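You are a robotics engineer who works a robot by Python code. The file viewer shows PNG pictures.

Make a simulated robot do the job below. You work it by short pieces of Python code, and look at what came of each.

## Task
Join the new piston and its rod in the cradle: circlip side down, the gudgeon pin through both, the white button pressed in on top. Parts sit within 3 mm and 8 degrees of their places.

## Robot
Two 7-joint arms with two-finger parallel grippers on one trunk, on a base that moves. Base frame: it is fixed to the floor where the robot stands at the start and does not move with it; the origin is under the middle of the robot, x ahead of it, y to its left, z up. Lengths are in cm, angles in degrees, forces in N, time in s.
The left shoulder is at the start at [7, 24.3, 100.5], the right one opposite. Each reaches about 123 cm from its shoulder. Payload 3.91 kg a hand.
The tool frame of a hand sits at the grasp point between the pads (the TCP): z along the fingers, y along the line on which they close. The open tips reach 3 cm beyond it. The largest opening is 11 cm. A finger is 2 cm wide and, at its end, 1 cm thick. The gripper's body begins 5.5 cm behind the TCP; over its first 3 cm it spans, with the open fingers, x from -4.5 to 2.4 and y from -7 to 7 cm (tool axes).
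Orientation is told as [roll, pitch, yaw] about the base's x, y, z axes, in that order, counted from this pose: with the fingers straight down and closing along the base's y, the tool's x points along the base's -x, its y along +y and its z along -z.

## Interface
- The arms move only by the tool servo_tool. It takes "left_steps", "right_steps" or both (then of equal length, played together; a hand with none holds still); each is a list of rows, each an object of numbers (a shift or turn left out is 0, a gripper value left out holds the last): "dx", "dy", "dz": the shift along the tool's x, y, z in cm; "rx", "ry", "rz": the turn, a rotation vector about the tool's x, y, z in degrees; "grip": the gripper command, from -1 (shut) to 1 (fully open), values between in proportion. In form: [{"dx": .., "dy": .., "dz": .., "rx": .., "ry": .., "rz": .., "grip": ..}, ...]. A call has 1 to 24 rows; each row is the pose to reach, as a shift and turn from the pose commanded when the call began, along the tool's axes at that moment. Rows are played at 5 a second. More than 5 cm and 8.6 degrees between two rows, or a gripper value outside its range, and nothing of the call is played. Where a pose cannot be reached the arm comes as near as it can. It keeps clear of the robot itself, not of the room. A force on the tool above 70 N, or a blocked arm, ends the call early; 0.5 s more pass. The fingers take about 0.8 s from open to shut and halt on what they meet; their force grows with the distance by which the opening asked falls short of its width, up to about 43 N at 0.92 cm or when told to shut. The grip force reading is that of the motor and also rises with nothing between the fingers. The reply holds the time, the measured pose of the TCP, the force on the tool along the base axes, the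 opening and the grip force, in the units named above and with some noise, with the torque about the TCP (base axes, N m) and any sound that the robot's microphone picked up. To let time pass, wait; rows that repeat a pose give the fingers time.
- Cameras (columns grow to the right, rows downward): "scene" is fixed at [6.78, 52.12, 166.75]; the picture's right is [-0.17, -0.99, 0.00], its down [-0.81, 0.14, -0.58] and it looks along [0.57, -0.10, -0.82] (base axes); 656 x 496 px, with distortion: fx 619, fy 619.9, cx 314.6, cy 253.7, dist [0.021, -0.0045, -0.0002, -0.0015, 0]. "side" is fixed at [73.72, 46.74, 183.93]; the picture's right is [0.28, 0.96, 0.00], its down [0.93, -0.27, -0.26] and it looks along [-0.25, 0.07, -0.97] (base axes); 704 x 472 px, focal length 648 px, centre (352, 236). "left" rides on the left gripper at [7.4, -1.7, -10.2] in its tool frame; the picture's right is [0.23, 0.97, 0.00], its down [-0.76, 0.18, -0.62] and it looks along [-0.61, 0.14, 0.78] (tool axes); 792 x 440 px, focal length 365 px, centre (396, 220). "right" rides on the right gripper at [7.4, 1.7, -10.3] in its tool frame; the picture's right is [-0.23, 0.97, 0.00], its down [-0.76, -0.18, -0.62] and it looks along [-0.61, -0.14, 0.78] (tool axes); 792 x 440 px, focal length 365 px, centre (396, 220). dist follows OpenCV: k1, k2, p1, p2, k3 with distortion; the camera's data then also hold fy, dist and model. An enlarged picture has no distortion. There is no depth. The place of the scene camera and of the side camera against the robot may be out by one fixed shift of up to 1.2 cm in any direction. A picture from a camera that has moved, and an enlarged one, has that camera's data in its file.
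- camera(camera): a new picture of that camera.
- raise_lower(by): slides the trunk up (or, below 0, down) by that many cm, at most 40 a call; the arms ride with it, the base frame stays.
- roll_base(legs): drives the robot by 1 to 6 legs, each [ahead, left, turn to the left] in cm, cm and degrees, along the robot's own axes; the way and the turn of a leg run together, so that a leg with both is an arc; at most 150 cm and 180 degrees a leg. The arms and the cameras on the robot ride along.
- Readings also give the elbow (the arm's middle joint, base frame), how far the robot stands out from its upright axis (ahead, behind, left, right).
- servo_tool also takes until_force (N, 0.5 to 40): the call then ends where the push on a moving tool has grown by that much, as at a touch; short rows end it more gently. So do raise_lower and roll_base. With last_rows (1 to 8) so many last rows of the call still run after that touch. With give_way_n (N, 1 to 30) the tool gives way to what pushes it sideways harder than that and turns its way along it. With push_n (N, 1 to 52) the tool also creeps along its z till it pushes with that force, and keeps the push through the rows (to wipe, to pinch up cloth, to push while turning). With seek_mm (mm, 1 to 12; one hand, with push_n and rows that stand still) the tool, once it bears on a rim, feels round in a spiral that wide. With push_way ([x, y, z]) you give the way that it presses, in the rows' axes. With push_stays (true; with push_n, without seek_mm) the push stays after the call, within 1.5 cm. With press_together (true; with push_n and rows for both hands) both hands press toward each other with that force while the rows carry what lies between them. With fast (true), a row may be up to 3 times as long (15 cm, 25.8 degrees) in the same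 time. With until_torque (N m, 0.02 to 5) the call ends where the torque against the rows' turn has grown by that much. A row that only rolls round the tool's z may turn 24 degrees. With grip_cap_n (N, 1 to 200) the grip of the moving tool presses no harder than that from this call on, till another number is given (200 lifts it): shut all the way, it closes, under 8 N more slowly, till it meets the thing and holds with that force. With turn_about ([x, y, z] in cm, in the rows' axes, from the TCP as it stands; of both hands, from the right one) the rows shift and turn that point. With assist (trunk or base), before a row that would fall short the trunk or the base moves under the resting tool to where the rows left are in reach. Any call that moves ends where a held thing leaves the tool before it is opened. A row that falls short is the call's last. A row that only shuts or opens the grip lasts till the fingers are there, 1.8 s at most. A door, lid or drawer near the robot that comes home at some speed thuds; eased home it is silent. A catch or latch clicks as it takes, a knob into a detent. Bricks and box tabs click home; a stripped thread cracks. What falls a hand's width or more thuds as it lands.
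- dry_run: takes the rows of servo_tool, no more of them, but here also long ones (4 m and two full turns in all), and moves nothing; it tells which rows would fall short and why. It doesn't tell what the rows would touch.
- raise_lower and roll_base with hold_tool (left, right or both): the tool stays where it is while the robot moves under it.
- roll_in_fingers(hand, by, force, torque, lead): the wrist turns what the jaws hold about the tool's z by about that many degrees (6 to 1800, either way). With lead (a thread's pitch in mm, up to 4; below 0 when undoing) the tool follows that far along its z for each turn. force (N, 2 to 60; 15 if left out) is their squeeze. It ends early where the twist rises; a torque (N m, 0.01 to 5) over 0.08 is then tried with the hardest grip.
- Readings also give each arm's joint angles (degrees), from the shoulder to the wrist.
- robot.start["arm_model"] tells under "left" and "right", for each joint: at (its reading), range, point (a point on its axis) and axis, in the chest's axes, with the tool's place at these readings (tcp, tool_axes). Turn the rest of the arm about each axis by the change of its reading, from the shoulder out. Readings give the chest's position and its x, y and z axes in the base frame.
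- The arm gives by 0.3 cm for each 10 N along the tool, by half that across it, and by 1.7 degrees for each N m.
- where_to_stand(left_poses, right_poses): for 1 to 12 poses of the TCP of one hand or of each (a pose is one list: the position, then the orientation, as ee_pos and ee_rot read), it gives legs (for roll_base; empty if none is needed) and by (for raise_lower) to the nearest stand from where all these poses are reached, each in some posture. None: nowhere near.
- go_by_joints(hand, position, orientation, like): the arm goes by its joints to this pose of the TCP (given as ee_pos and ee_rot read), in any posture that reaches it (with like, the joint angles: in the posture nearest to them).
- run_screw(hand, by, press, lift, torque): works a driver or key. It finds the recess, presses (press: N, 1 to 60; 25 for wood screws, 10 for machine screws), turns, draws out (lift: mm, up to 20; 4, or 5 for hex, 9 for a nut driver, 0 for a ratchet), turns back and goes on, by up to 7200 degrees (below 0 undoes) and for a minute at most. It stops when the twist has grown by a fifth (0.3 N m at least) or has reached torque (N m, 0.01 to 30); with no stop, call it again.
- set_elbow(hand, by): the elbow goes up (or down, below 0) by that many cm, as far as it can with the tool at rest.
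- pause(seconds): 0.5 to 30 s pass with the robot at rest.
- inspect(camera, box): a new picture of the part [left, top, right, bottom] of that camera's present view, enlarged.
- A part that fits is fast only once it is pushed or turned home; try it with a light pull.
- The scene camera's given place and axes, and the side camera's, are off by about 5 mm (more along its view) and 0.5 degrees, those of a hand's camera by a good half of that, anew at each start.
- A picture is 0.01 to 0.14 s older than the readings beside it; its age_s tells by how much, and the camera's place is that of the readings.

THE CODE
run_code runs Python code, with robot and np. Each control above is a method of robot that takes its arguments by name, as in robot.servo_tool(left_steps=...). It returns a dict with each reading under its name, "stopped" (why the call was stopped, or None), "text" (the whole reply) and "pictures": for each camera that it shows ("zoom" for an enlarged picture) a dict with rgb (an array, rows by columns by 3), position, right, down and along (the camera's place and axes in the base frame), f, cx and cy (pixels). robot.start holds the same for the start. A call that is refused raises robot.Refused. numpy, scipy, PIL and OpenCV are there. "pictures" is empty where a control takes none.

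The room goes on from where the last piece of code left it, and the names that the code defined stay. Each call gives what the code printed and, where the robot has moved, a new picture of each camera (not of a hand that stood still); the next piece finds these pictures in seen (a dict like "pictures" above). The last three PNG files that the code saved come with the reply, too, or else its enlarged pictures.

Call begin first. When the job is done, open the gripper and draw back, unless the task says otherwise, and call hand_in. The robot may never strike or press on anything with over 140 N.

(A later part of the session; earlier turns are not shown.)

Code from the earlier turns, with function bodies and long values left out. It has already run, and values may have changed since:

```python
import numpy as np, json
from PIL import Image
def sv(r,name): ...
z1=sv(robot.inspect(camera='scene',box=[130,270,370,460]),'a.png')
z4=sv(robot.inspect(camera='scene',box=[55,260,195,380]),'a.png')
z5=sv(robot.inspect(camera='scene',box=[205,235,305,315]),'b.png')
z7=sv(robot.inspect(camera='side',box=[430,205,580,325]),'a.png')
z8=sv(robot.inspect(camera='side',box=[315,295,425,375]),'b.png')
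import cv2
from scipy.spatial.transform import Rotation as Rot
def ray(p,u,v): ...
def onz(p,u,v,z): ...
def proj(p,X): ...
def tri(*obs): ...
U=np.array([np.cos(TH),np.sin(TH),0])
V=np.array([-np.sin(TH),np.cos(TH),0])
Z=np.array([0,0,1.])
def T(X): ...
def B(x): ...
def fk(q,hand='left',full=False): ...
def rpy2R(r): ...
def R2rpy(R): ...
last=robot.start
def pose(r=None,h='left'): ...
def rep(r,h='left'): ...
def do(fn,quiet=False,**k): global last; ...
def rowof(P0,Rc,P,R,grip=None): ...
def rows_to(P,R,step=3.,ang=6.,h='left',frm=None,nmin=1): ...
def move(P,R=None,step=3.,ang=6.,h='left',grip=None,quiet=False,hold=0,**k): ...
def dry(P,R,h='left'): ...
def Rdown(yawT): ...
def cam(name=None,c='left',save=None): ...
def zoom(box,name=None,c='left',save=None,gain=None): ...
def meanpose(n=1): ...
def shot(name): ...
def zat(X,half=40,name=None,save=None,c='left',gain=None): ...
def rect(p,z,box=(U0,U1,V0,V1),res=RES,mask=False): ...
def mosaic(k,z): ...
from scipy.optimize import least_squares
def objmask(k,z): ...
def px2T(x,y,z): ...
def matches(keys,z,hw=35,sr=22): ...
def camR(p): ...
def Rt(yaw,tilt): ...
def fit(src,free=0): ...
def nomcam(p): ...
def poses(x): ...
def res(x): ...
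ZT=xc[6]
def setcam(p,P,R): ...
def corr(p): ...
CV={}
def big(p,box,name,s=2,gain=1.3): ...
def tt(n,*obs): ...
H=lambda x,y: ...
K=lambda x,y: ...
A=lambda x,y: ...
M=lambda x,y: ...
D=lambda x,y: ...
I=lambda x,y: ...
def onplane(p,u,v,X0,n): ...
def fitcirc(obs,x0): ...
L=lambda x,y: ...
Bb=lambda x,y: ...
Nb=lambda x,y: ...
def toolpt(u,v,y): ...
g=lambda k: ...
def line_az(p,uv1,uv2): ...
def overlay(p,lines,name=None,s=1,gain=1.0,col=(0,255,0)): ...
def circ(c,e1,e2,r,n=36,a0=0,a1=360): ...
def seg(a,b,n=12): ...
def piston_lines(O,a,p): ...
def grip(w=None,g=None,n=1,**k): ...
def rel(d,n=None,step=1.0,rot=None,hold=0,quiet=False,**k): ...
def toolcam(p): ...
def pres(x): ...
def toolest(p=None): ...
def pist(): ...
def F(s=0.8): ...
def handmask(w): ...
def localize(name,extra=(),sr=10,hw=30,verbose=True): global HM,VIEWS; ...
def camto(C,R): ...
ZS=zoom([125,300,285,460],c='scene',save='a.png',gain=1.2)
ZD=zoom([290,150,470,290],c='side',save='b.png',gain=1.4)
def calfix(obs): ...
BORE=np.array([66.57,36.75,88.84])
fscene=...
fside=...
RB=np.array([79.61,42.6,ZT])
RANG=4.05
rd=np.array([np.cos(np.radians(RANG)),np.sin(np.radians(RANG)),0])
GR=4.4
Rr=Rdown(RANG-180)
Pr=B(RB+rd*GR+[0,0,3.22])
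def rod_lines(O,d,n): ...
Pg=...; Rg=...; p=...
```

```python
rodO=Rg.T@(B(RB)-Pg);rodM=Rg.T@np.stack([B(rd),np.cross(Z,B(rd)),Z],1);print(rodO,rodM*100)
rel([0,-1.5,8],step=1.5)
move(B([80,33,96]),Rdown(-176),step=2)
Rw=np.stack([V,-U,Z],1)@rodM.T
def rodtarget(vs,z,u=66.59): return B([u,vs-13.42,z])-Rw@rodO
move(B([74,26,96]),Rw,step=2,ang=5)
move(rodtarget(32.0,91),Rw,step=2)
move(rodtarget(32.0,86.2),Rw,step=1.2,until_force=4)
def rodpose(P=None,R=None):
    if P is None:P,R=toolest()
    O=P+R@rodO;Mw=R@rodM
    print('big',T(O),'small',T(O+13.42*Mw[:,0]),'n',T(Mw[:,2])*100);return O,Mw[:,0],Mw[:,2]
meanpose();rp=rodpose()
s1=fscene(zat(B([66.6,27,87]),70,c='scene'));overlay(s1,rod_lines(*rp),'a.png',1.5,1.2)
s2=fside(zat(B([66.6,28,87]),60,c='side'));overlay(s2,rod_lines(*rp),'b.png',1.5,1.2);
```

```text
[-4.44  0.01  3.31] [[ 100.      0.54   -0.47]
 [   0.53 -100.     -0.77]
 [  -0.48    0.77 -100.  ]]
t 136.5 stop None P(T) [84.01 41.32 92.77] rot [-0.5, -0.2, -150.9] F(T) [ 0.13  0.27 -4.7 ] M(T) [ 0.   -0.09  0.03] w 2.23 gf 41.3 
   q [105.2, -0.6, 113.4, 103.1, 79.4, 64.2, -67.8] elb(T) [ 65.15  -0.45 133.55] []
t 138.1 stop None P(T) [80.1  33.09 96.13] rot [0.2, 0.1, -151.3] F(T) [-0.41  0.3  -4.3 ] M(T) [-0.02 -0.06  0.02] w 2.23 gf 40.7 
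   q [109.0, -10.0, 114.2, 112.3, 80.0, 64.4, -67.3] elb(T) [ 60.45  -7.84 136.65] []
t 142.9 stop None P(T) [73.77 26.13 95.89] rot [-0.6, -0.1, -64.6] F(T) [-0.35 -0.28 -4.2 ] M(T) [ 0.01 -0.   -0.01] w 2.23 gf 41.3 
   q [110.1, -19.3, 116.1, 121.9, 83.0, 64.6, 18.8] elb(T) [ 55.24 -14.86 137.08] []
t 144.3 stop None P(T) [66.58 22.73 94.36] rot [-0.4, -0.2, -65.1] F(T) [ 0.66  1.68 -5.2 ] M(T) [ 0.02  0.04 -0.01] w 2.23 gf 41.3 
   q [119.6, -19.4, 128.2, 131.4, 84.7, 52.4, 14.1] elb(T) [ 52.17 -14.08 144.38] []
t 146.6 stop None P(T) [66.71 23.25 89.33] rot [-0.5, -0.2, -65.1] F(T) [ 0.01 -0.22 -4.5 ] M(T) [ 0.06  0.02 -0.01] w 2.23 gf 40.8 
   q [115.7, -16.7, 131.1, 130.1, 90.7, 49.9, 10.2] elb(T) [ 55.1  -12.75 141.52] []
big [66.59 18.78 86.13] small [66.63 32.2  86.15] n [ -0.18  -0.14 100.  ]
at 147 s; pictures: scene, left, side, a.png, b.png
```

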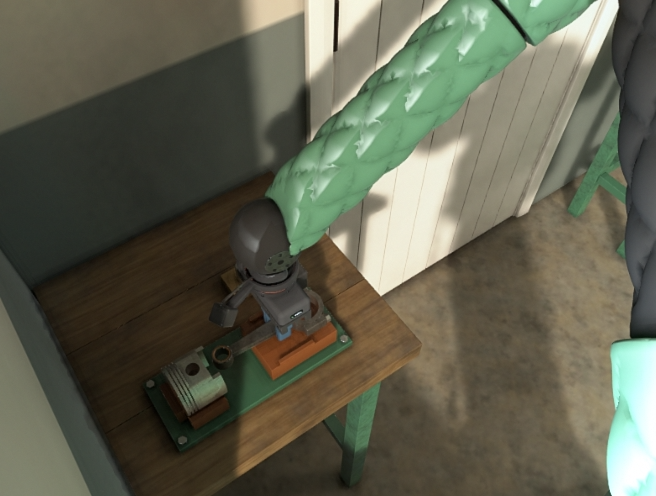

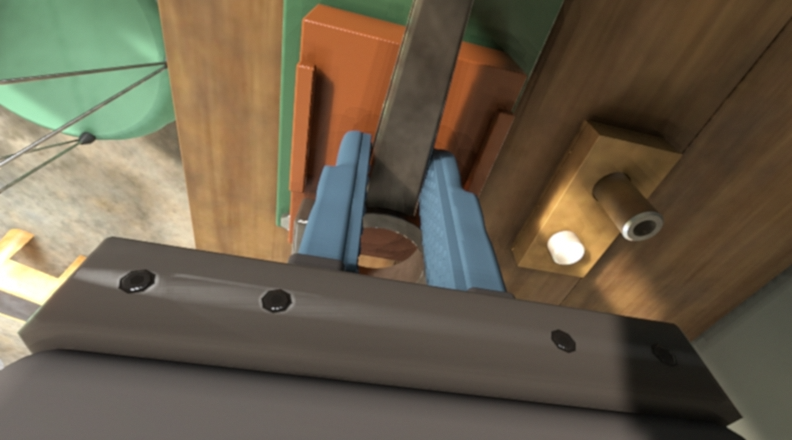

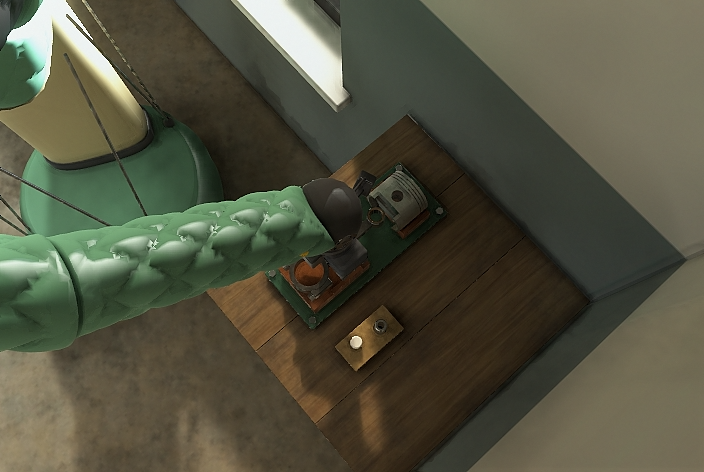

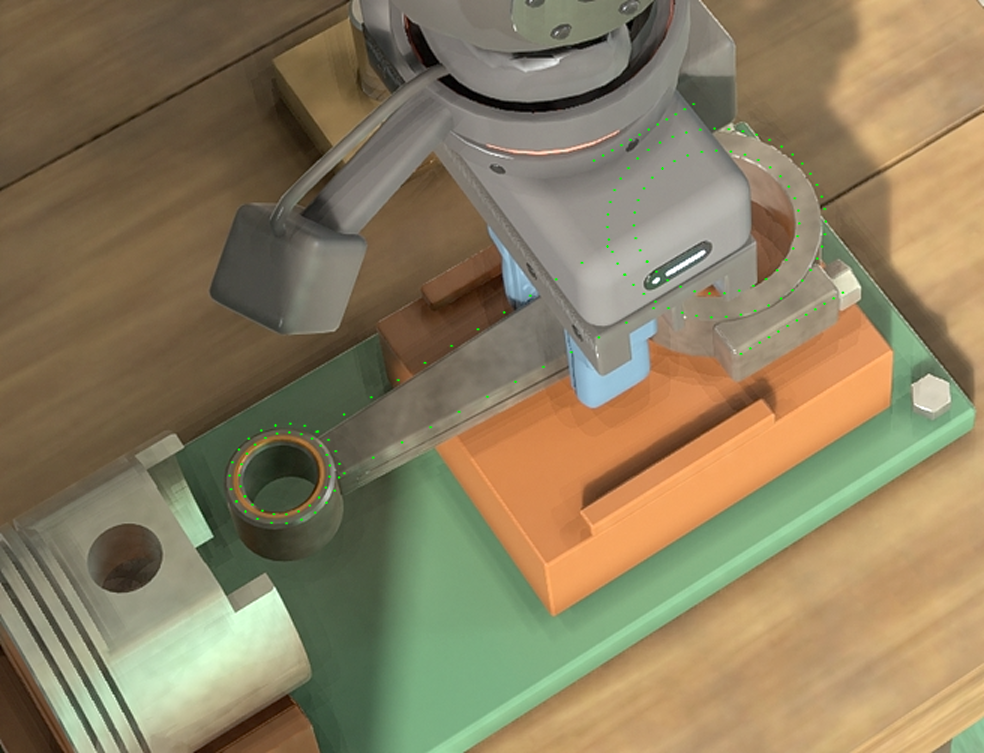

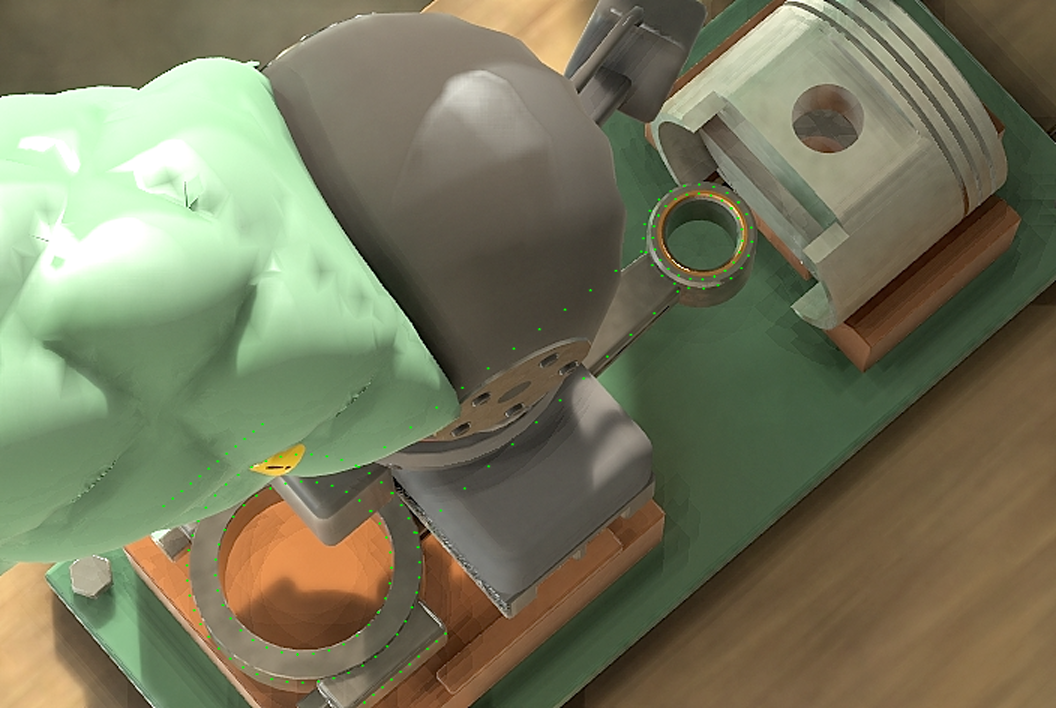

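```python
def ringc(p,X):
    # centre of the bronze bush near X (base), as pixel
    im=p['rgb'].astype(float);g=np.arange(-1.7,1.7,0.02);uu,vv_=np.meshgrid(g,g)
    pts=X+uu[...,None]*U+vv_[...,None]*V;px=proj(p,pts).astype(np.float32)-0.5
    w=cv2.remap(im.astype(np.float32),px[...,0],px[...,1],cv2.INTER_LINEAR)
    o=(w[...,0]-w[...,2])/(w.sum(-1)+30)
    rr=np.hypot(uu,vv_);k=np.exp(-((rr-1.07)/0.06)**2);k2=np.exp(-((rr-1.27)/0.06)**2)*.5+np.exp(-((rr-.87)/0.06)**2)*.5
    ker=(k/k.sum()-k2/k2.sum())[15:-15,15:-15].astype(np.float32)
    c=cv2.matchTemplate(o.astype(np.float32),ker,cv2.TM_CCORR);j,i=np.unravel_index(c.argmax(),c.shape)
    return proj(p,X+(i-15)*.02*U+(j-15)*.02*V),c.max()
def small(show=True):
    O,d,n=rodpose();X=O+13.42*d+2.05*n
    a=fscene(zat(X,42,c='scene'));b=fside(zat(X,40,c='side'))
    (ua,ca),(ub,cb)=ringc(a,X),ringc(b,X);Y,e=tri((a,*ua),(b,*ub));print('small top',T(Y),e,round(ca,3),round(cb,3))
    if show:
        overlay(a,[circ(Y,U,V,1.07,24),circ(B(BORE),U,V,.94,24)],'a.png',1.2,1.1);overlay(b,[circ(Y,U,V,1.07,24),circ(B(BORE),U,V,.94,24)],'b.png',1.2,1.1)
    return T(Y)
small(False)
rel([0,0.5,-0.9],n=5,until_force=3);small(False);F()
rel([0,0,-1.0],n=16,until_force=3);F();small()
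```

```text
big [66.59 18.78 86.13] small [66.63 32.2  86.15] n [ -0.18  -0.14 100.  ]
small top [66.65 32.37 88.19] [0.01 0.01] 0.217 0.227
t 148.5 stop None P(T) [66.56 23.75 88.56] rot [-0.4, -0.1, -65.2] F(T) [ 0.3   0.41 -4.3 ] M(T) [ 0.05 -0.    0.  ] w 2.23 gf 40.9 
   q [114.7, -15.9, 131.3, 129.8, 91.8, 49.7, 9.1] elb(T) [ 55.92 -12.48 140.8 ] []
big [66.54 19.28 85.21] small [66.61 32.7  85.23] n [ -0.05  -0.2  100.  ]
small top [66.64 32.89 87.25] [0. 0.] 0.217 0.223
  meanF [-0.01  0.08 -4.36] M [ 0.05 -0.   -0.02]
t 152.4 stop stopped in row 13 (left hand): the force on the tool changed by as much as was asked; the commanded pose now lies on the row's line, as far along as the tool got P(T) [66.76 23.67 87.81] rot [-0.4, -0.1, -65.2] F(T) [-1.4   0.31 -4.6 ] M(T) [ 0.01 -0.   -0.01] w 2.23 gf 41.4 
   q [114.1, -15.7, 131.5, 129.4, 92.4, 49.6, 8.8] elb(T) [ 56.1  -12.38 140.6 ] []
  meanF [-0.17  0.   -4.6 ] M [ 0.05  0.02 -0.02]
big [66.7  19.29 84.61] small [66.75 32.71 84.64] n [ -0.09  -0.24 100.  ]
small top [66.76 32.88 86.62] [0.01 0.01] 0.225 0.227
at 153 s; pictures: scene, left, side, a.png, b.png
```

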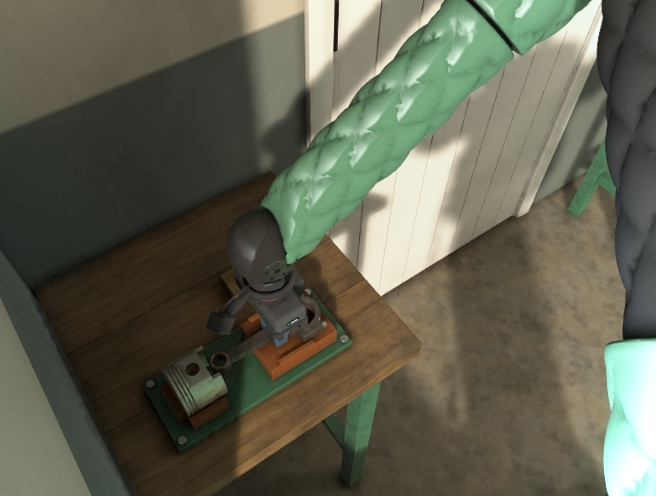

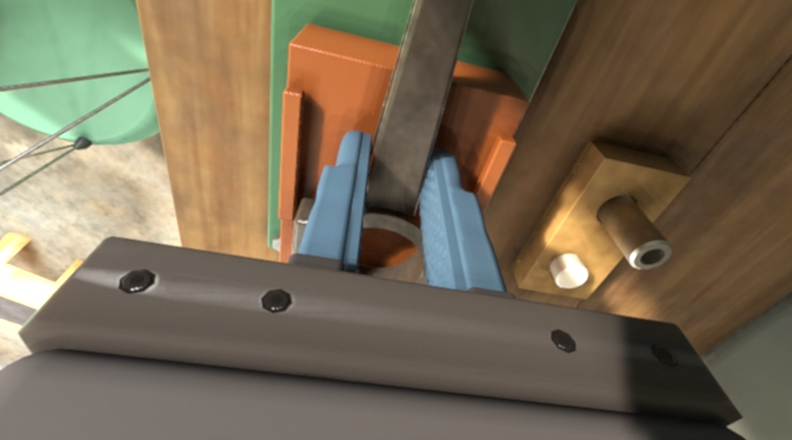

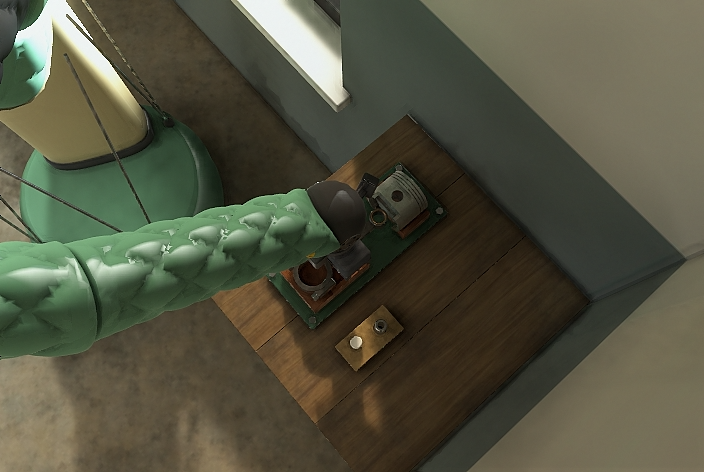

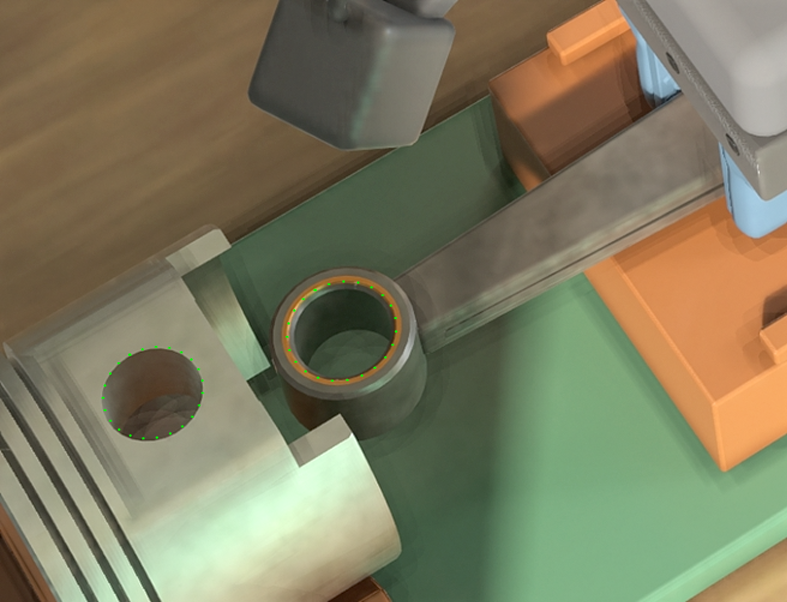

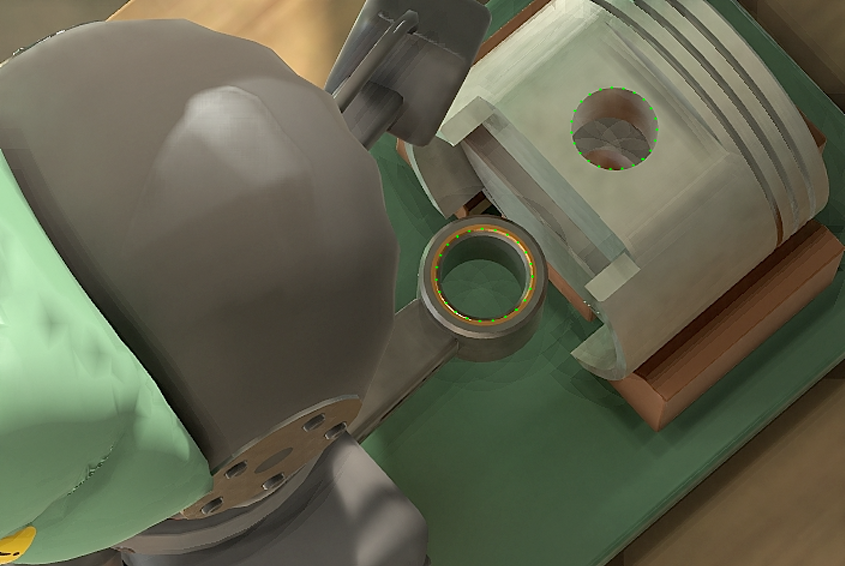

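```python
rel([-0.16,0.3,0.01],n=3,until_force=3);small(False)
rel([0,1.6,0],n=16,until_force=3);F();small()
```

```text
t 154.2 stop stopped in row 3 (left hand): the force on the tool changed by as much as was asked; the commanded pose now lies on the row's line, as far along as the tool got P(T) [66.56 23.81 87.85] rot [-0.4, -0.1, -65.2] F(T) [-0.29 -0.86 -4.6 ] M(T) [ 0.01 -0.04  0.01] w 2.23 gf 41.4 
   q [114.1, -15.7, 131.5, 129.5, 92.5, 49.6, 8.7] elb(T) [ 56.1  -12.38 140.6 ] []
big [66.58 19.39 84.58] small [66.65 32.81 84.61] n [ -0.1   -0.24 100.  ]
small top [66.69 32.89 86.65] [0.01 0.01] 0.224 0.227
t 158.2 stop stopped in row 16 (left hand): the force on the tool changed by as much as was asked; the commanded pose now lies on the row's line, as far along as the tool got P(T) [66.66 25.27 87.97] rot [-0.3, -0.1, -65.1] F(T) [ 0.57  0.29 -2.8 ] M(T) [-0.01 -0.    0.02] w 2.23 gf 41.2 
   q [113.7, -14.1, 130.5, 129.3, 92.5, 50.0, 7.2] elb(T) [ 57.09 -11.43 140.18] []
  meanF [ 0.12  0.01 -2.41] M [-0.02  0.05 -0.02]
big [66.66 20.83 84.6 ] small [66.71 34.25 84.63] n [ -0.24  -0.21 100.  ]
small top [66.68 34.38 86.57] [0. 0.] 0.157 0.166
at 159 s; pictures: scene, left, side, a.png, b.png
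```

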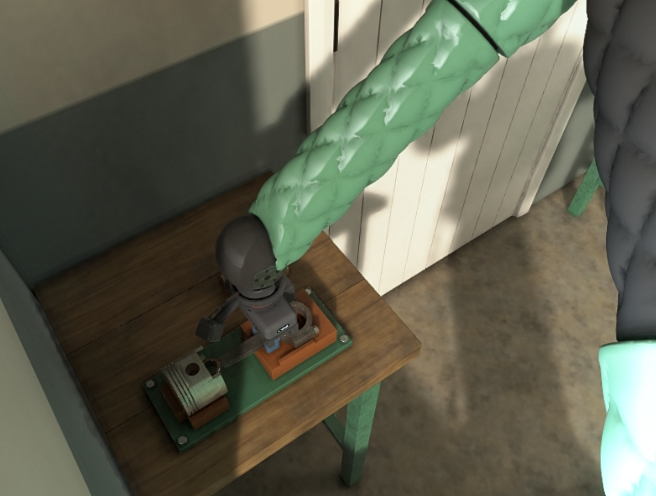

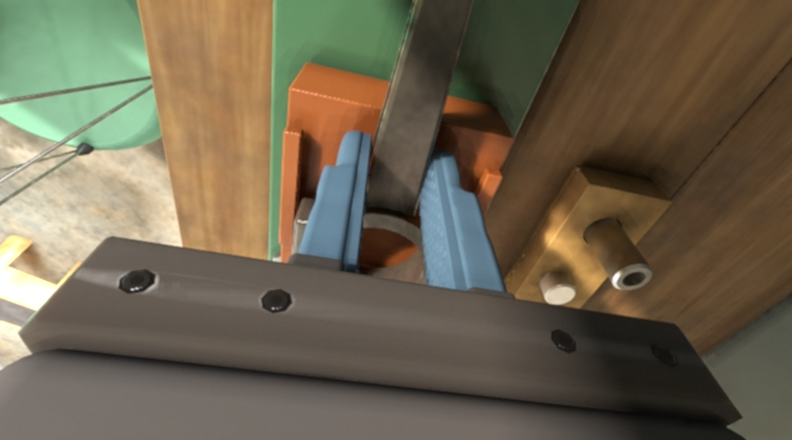

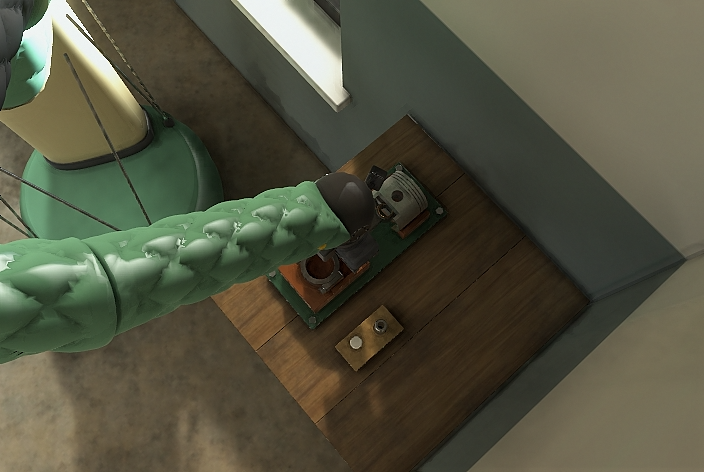

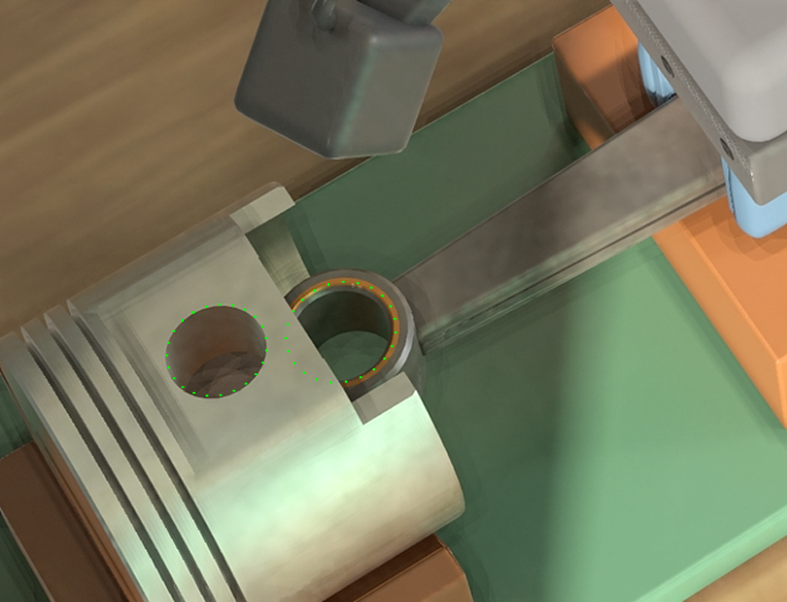

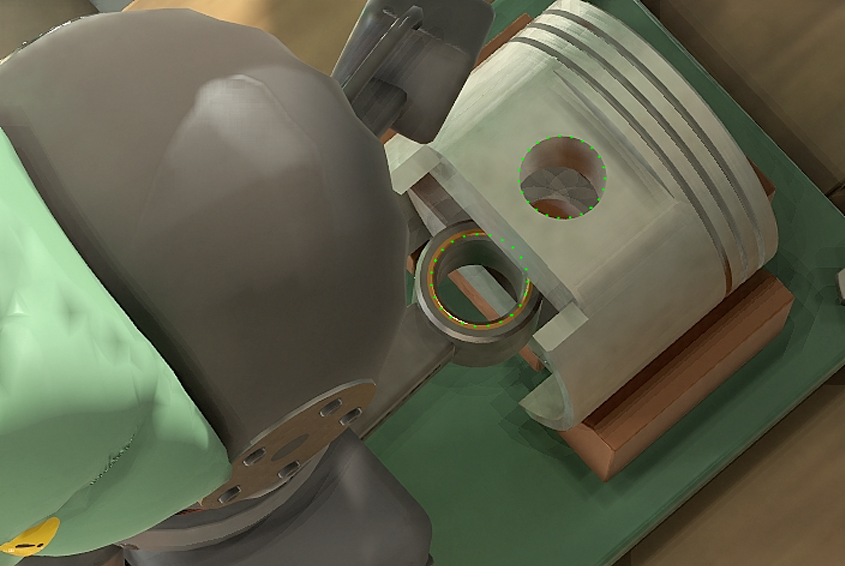

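```python
rel([-0.08,0,0.07],n=1);F()
rel([0,2.0,0],n=16,until_force=4);F();rodpose()
a=fscene(zat(B([66.6,35.5,87]),42,c='scene'));b=fside(zat(B([66.6,35.5,87]),40,c='side'))
Y=B([66.57,36.75,86.62])
overlay(a,[circ(Y,U,V,1.07,24),circ(B(BORE),U,V,.94,24)],'a.png',1.2,1.3);overlay(b,[circ(Y,U,V,1.07,24),circ(B(BORE),U,V,.94,24)],'b.png',1.2,1.3);
```

```text
t 159.7 stop None P(T) [66.5  25.3  87.82] rot [-0.4, -0.2, -65.0] F(T) [ 0.44  0.24 -4.6 ] M(T) [0.04 0.01 0.01] w 2.23 gf 41.8 
   q [113.7, -14.3, 130.5, 129.5, 92.5, 49.9, 7.1] elb(T) [ 57.03 -11.4  140.16] []
  meanF [ 0.03 -0.09 -4.6 ] M [ 0.04 -0.03  0.  ]
t 164.0 stop None P(T) [66.61 27.32 87.88] rot [-0.4, -0.2, -65.0] F(T) [ 0.83  0.61 -4.2 ] M(T) [ 0.06 -0.01 -0.03] w 2.23 gf 41.1 
   q [113.1, -12.3, 129.2, 129.0, 92.3, 50.4, 5.2] elb(T) [ 58.19  -9.99 139.53] []
  meanF [-0.15  0.07 -5.16] M [0.02 0.02 0.01]
big [66.53 22.84 84.62] small [66.57 36.26 84.63] n [ -0.16  -0.13 100.  ]
at 165 s; pictures: scene, left, side, a.png, b.png
```

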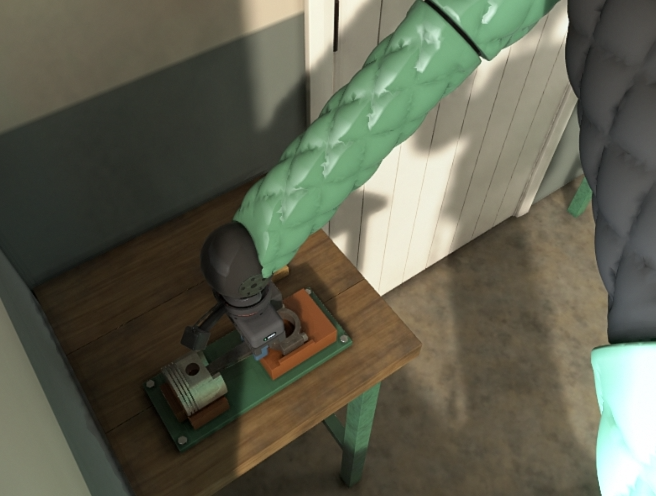

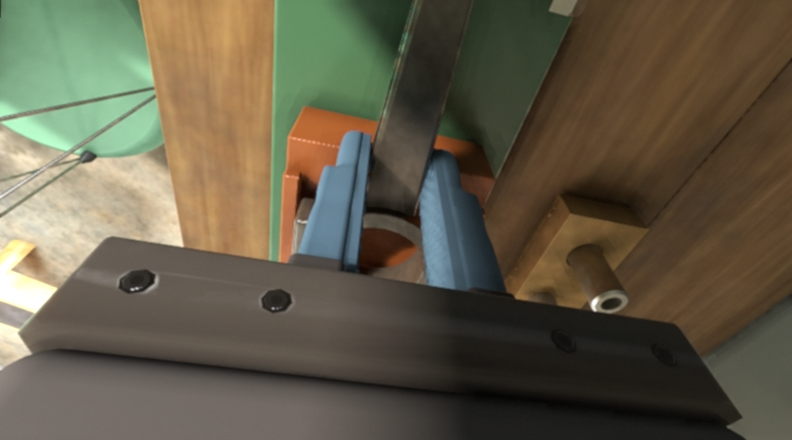

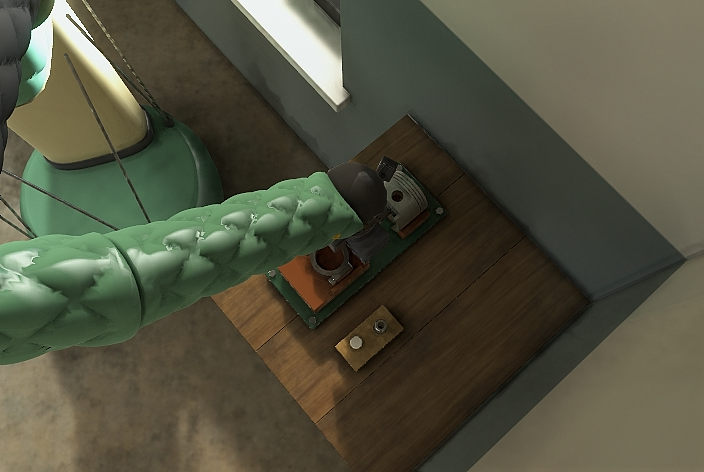

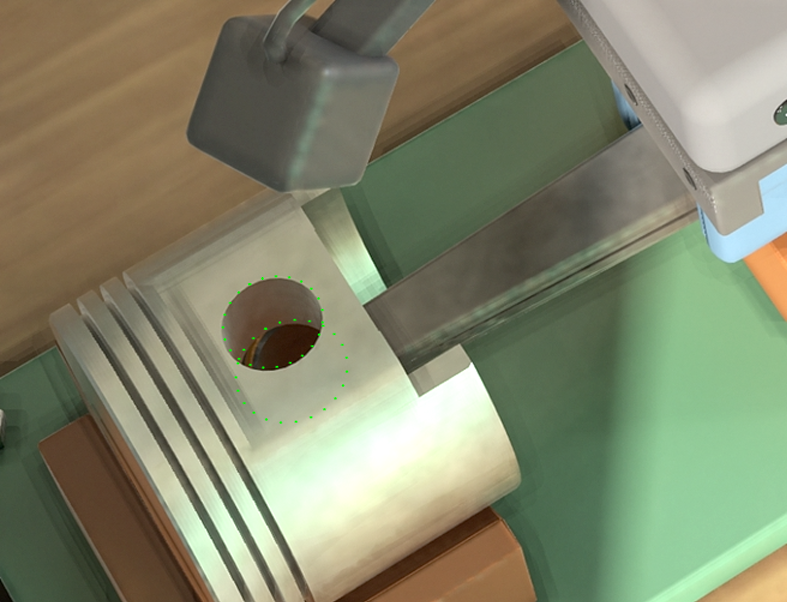

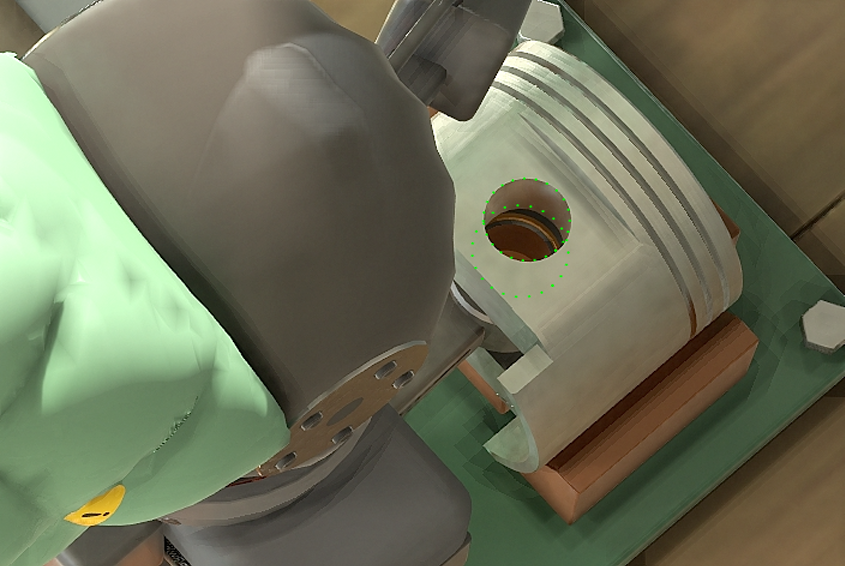

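```python
def borelook(zr=86.62):
    a=fscene(zat(B([66.57,36.75,87.7]),14,c='scene'));b=fside(zat(B([66.57,36.75,87.7]),13,c='side'))
    Y=B([66.57,36.75,zr])
    ia_=overlay(a,[circ(Y,U,V,1.07,36),circ(B(BORE),U,V,.94,24)],None,1,1.6);ib_=overlay(b,[circ(Y,U,V,1.07,36),circ(B(BORE),U,V,.94,24)],None,1,1.6)
    Image.fromarray(ia_).save('a.png');Image.fromarray(ib_).save('b.png');return a,b
rel([-0.02,0.35,0],n=5,until_force=4);F();rodpose()
a,b=borelook()
```

```text
t 166.0 stop None P(T) [66.54 27.66 87.98] rot [-0.4, -0.2, -65.0] F(T) [ 0.6  -0.61 -4.7 ] M(T) [0.06 0.01 0.  ] w 2.23 gf 40.7 
   q [113.1, -12.0, 129.0, 128.9, 92.2, 50.5, 5.1] elb(T) [ 58.49  -9.58 139.53] []
  meanF [ 0.11  0.25 -4.34] M [ 0.08 -0.    0.01]
big [66.55 23.17 84.63] small [66.58 36.59 84.66] n [ -0.09  -0.17 100.  ]
at 167 s; pictures: scene, side, a.png, b.png
```

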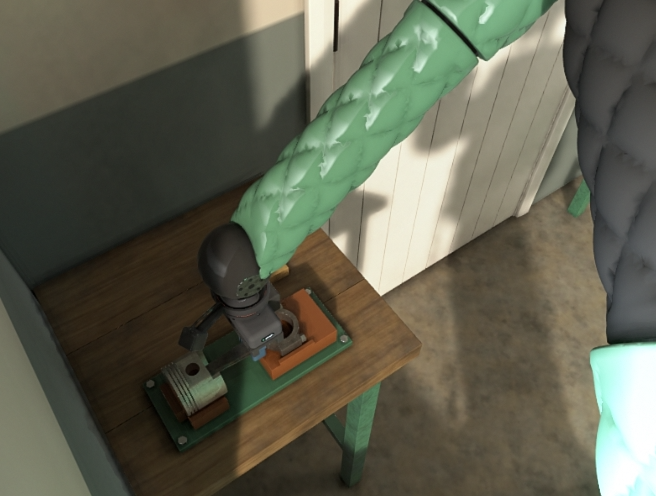

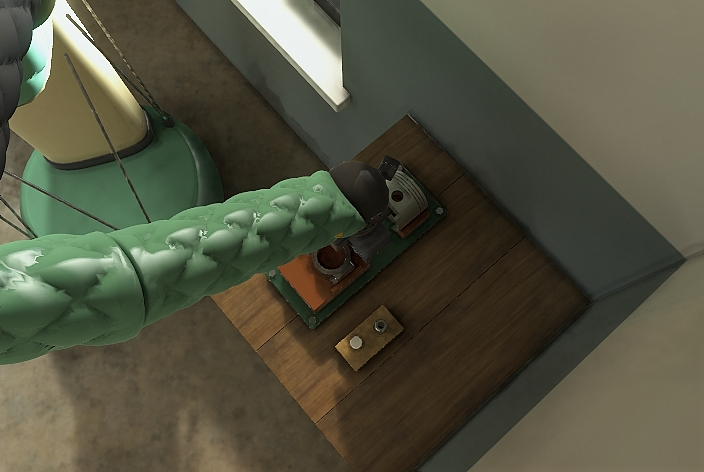

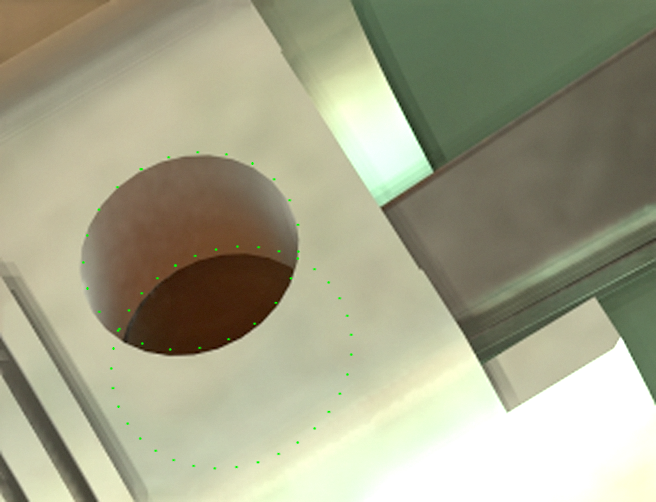

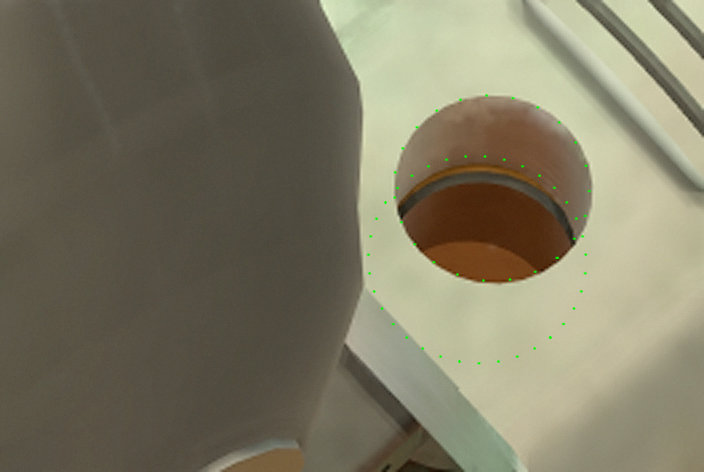

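```python
rel([-0.06,0.06,0],n=2,rot=[0,0,0.35]);F();rodpose()
a,b=borelook()
```

```text
t 167.5 stop None P(T) [66.44 27.76 88.01] rot [-0.4, -0.1, -64.6] F(T) [ 0.28 -0.35 -4.3 ] M(T) [0.04 0.   0.02] w 2.23 gf 40.7 
   q [113.0, -11.9, 128.9, 129.0, 92.2, 50.5, 5.4] elb(T) [ 58.47  -9.54 139.86] []
  meanF [-0.01 -0.   -4.71] M [0.01 0.03 0.01]
big [66.51 23.31 84.71] small [66.44 36.73 84.76] n [ -0.01  -0.35 100.  ]
at 168 s; pictures: scene, side, a.png, b.png
```

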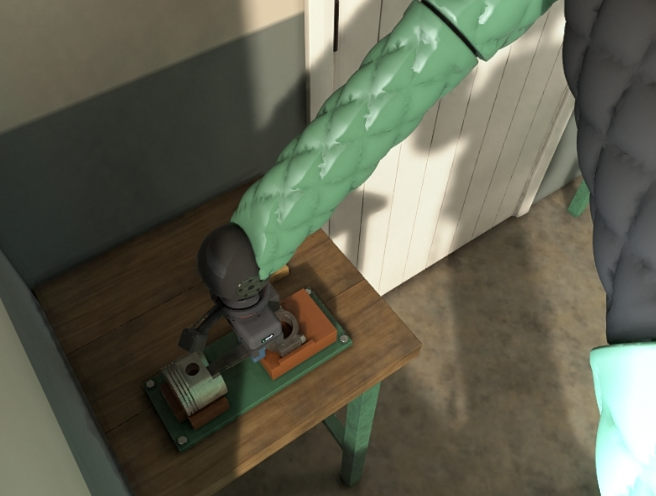

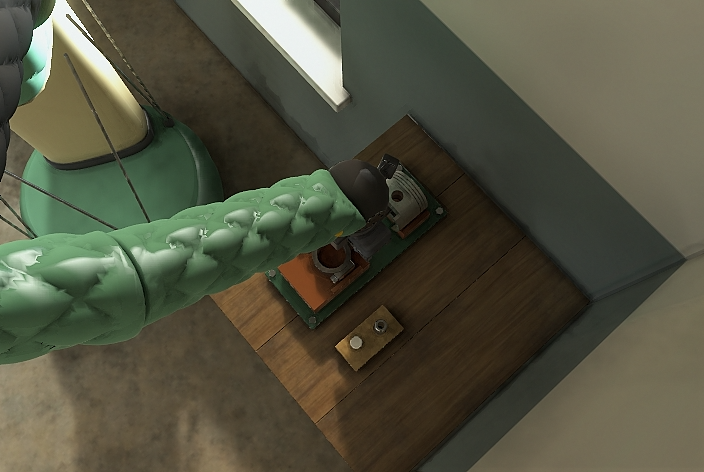

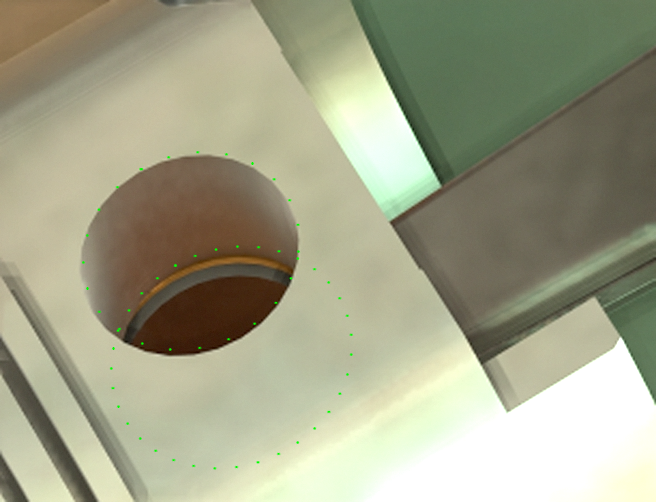

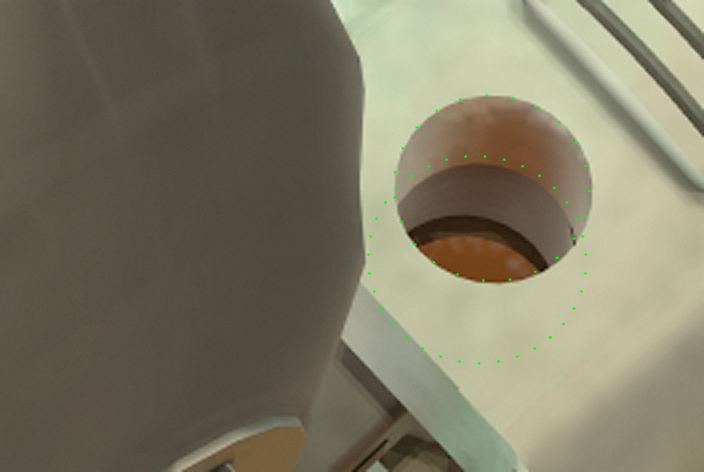

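```python
rel([0.08,-0.02,-0.05],n=2);F();rodpose()
a,b=borelook()
```

```text
t 168.9 stop None P(T) [66.37 27.75 87.91] rot [-0.4, -0.1, -64.6] F(T) [ 0.37  1.04 -4.3 ] M(T) [ 0.03 -0.    0.  ] w 2.23 gf 41.2 
   q [113.0, -11.9, 129.0, 129.0, 92.3, 50.4, 5.4] elb(T) [ 58.24  -9.51 139.6 ] []
  meanF [-0.13 -0.33 -4.45] M [ 0.04 -0.04 -0.01]
big [66.47 23.29 84.58] small [66.41 36.71 84.63] n [ -0.    -0.33 100.  ]
at 170 s; pictures: scene, side, a.png, b.png
```

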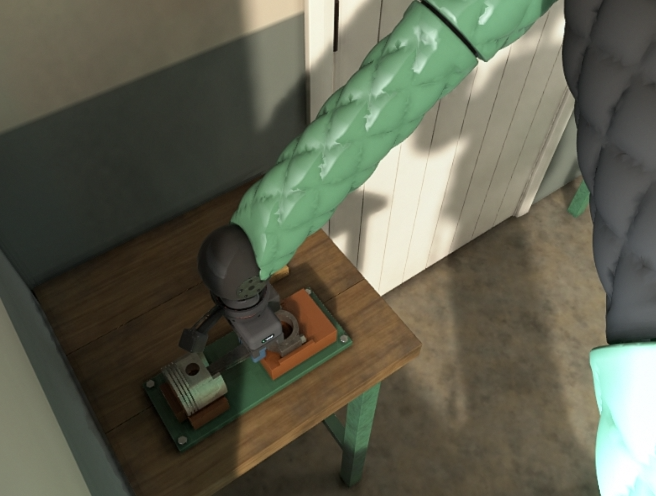

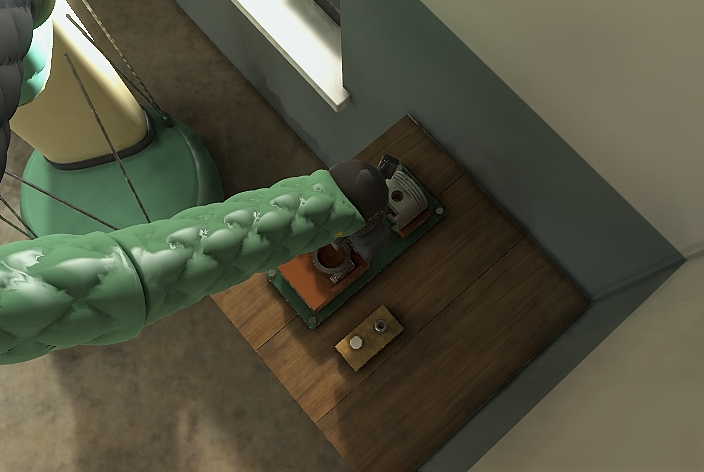

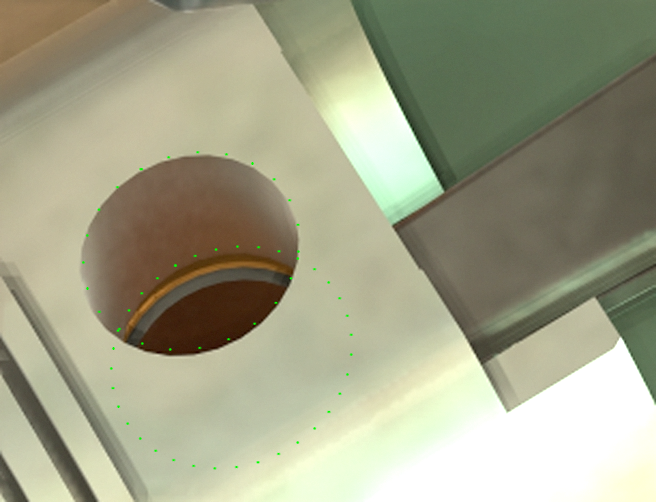

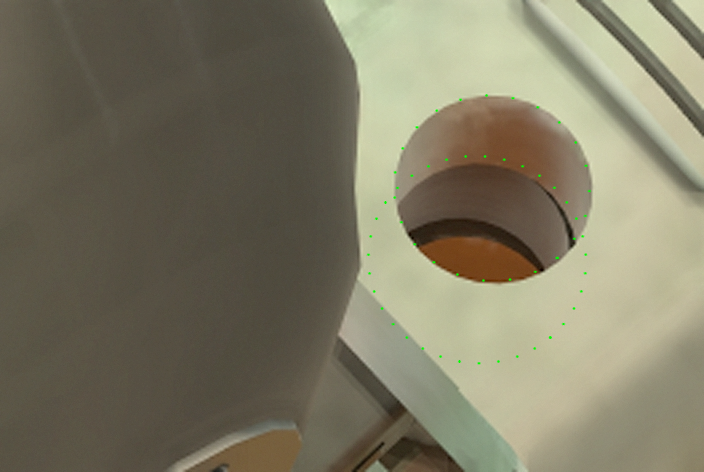

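```python
rel([0.10,0.0,-0.02],n=2);F();rodpose()
a,b=borelook()
```

```text
t 170.2 stop None P(T) [66.67 27.8  87.84] rot [-0.4, -0.1, -64.6] F(T) [-0.71 -0.33 -4.5 ] M(T) [0.07 0.04 0.02] w 2.23 gf 40.7 
   q [113.0, -12.0, 128.9, 128.8, 92.1, 50.5, 5.6] elb(T) [ 58.24  -9.51 139.6 ] []
  meanF [-0.14  0.04 -4.67] M [ 0.05 -0.    0.01]
big [66.68 23.33 84.56] small [66.61 36.75 84.6 ] n [ -0.14  -0.29 100.  ]
at 171 s; pictures: scene, side, a.png, b.png
```

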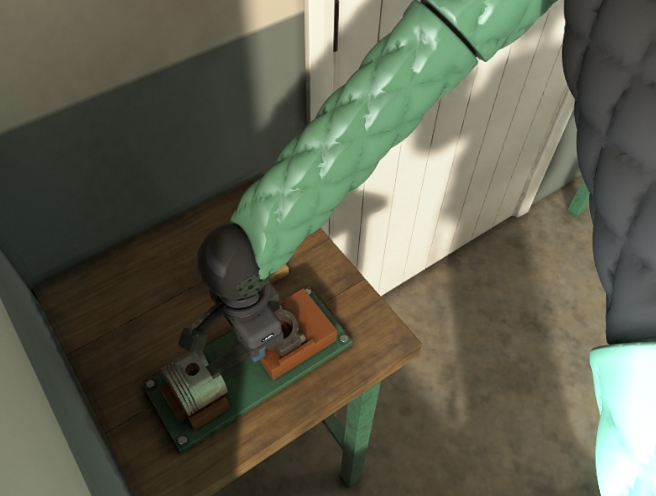

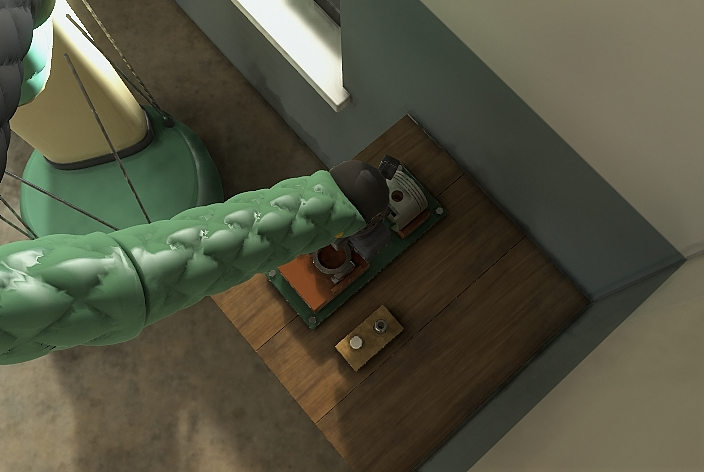

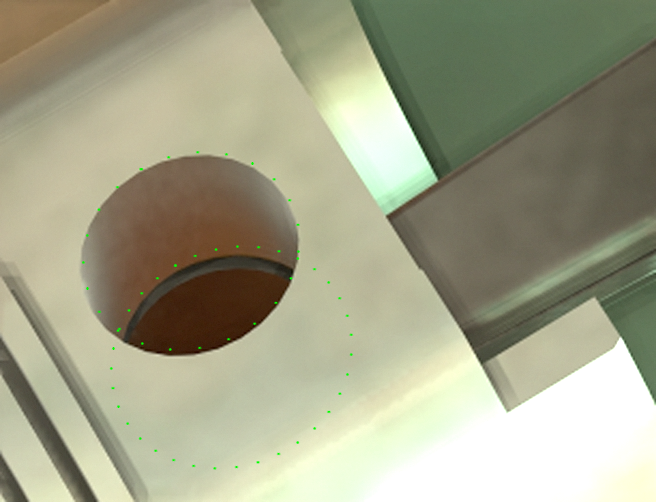

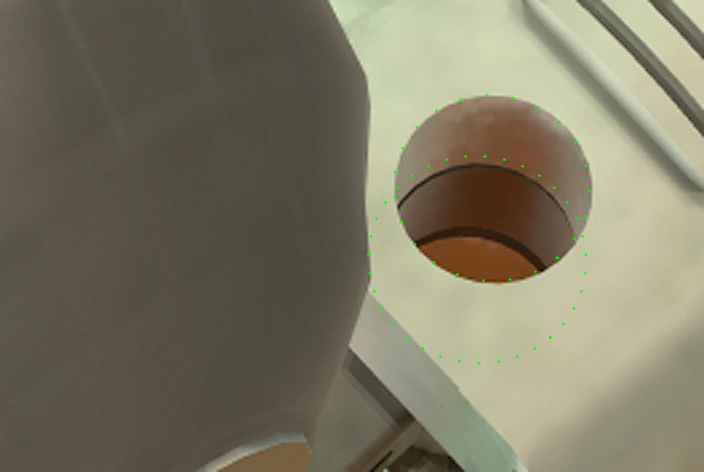

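```python
rel([0.01,-0.02,-0.10],n=2);f=F()
if f[2]<-2: rel([0,0,-0.07],n=2);f=F()
rodpose()
a,b=borelook();Image.open('a.png').save('c.png')
grip(2.45);grip(4.0)
a,b=borelook()
```

```text
t 171.8 stop None P(T) [66.71 27.77 87.86] rot [-0.4, -0.2, -64.8] F(T) [-0.97 -0.43 -2.7 ] M(T) [-0.01 -0.03 -0.03] w 2.23 gf 41.3 
   q [112.9, -11.9, 128.9, 128.7, 92.1, 50.5, 5.6] elb(T) [ 58.24  -9.51 139.6 ] []
  meanF [-0.29 -0.45 -2.17] M [-0.01 -0.03 -0.03]
t 173.1 stop None P(T) [66.7  27.77 87.86] rot [-0.4, -0.1, -64.6] F(T) [0.77 2.62 1.4 ] M(T) [ 0.04 -0.03 -0.01] w 2.23 gf 40.7 
   q [112.9, -11.9, 129.0, 128.7, 92.2, 50.5, 5.6] elb(T) [ 58.24  -9.51 139.6 ] []
  meanF [1.29 1.18 1.32] M [ 0.   -0.02  0.04]
big [66.69 23.25 84.54] small [66.63 36.67 84.58] n [ -0.23  -0.27 100.  ]
t 175.4 stop None P(T) [66.71 27.6  87.86] rot [-0.5, -0.3, -64.6] F(T) [-0.45  0.21 -0.2 ] M(T) [ 0.01 -0.   -0.02] w 2.46 gf 0.0 
   q [112.9, -12.0, 128.9, 128.7, 92.0, 50.6, 5.8] elb(T) [ 58.69  -9.67 139.52] []
t 176.2 stop None P(T) [66.74 27.64 87.82] rot [-0.5, -0.2, -64.6] F(T) [-0.44 -0.24  0.7 ] M(T) [-0.01 -0.   -0.02] w 4.06 gf 0.0 
   q [112.9, -12.0, 128.9, 128.6, 91.9, 50.6, 5.9] elb(T) [ 58.59  -9.71 139.46] []
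at 176 s; pictures: scene, left, side, c.png, a.png, b.png
```

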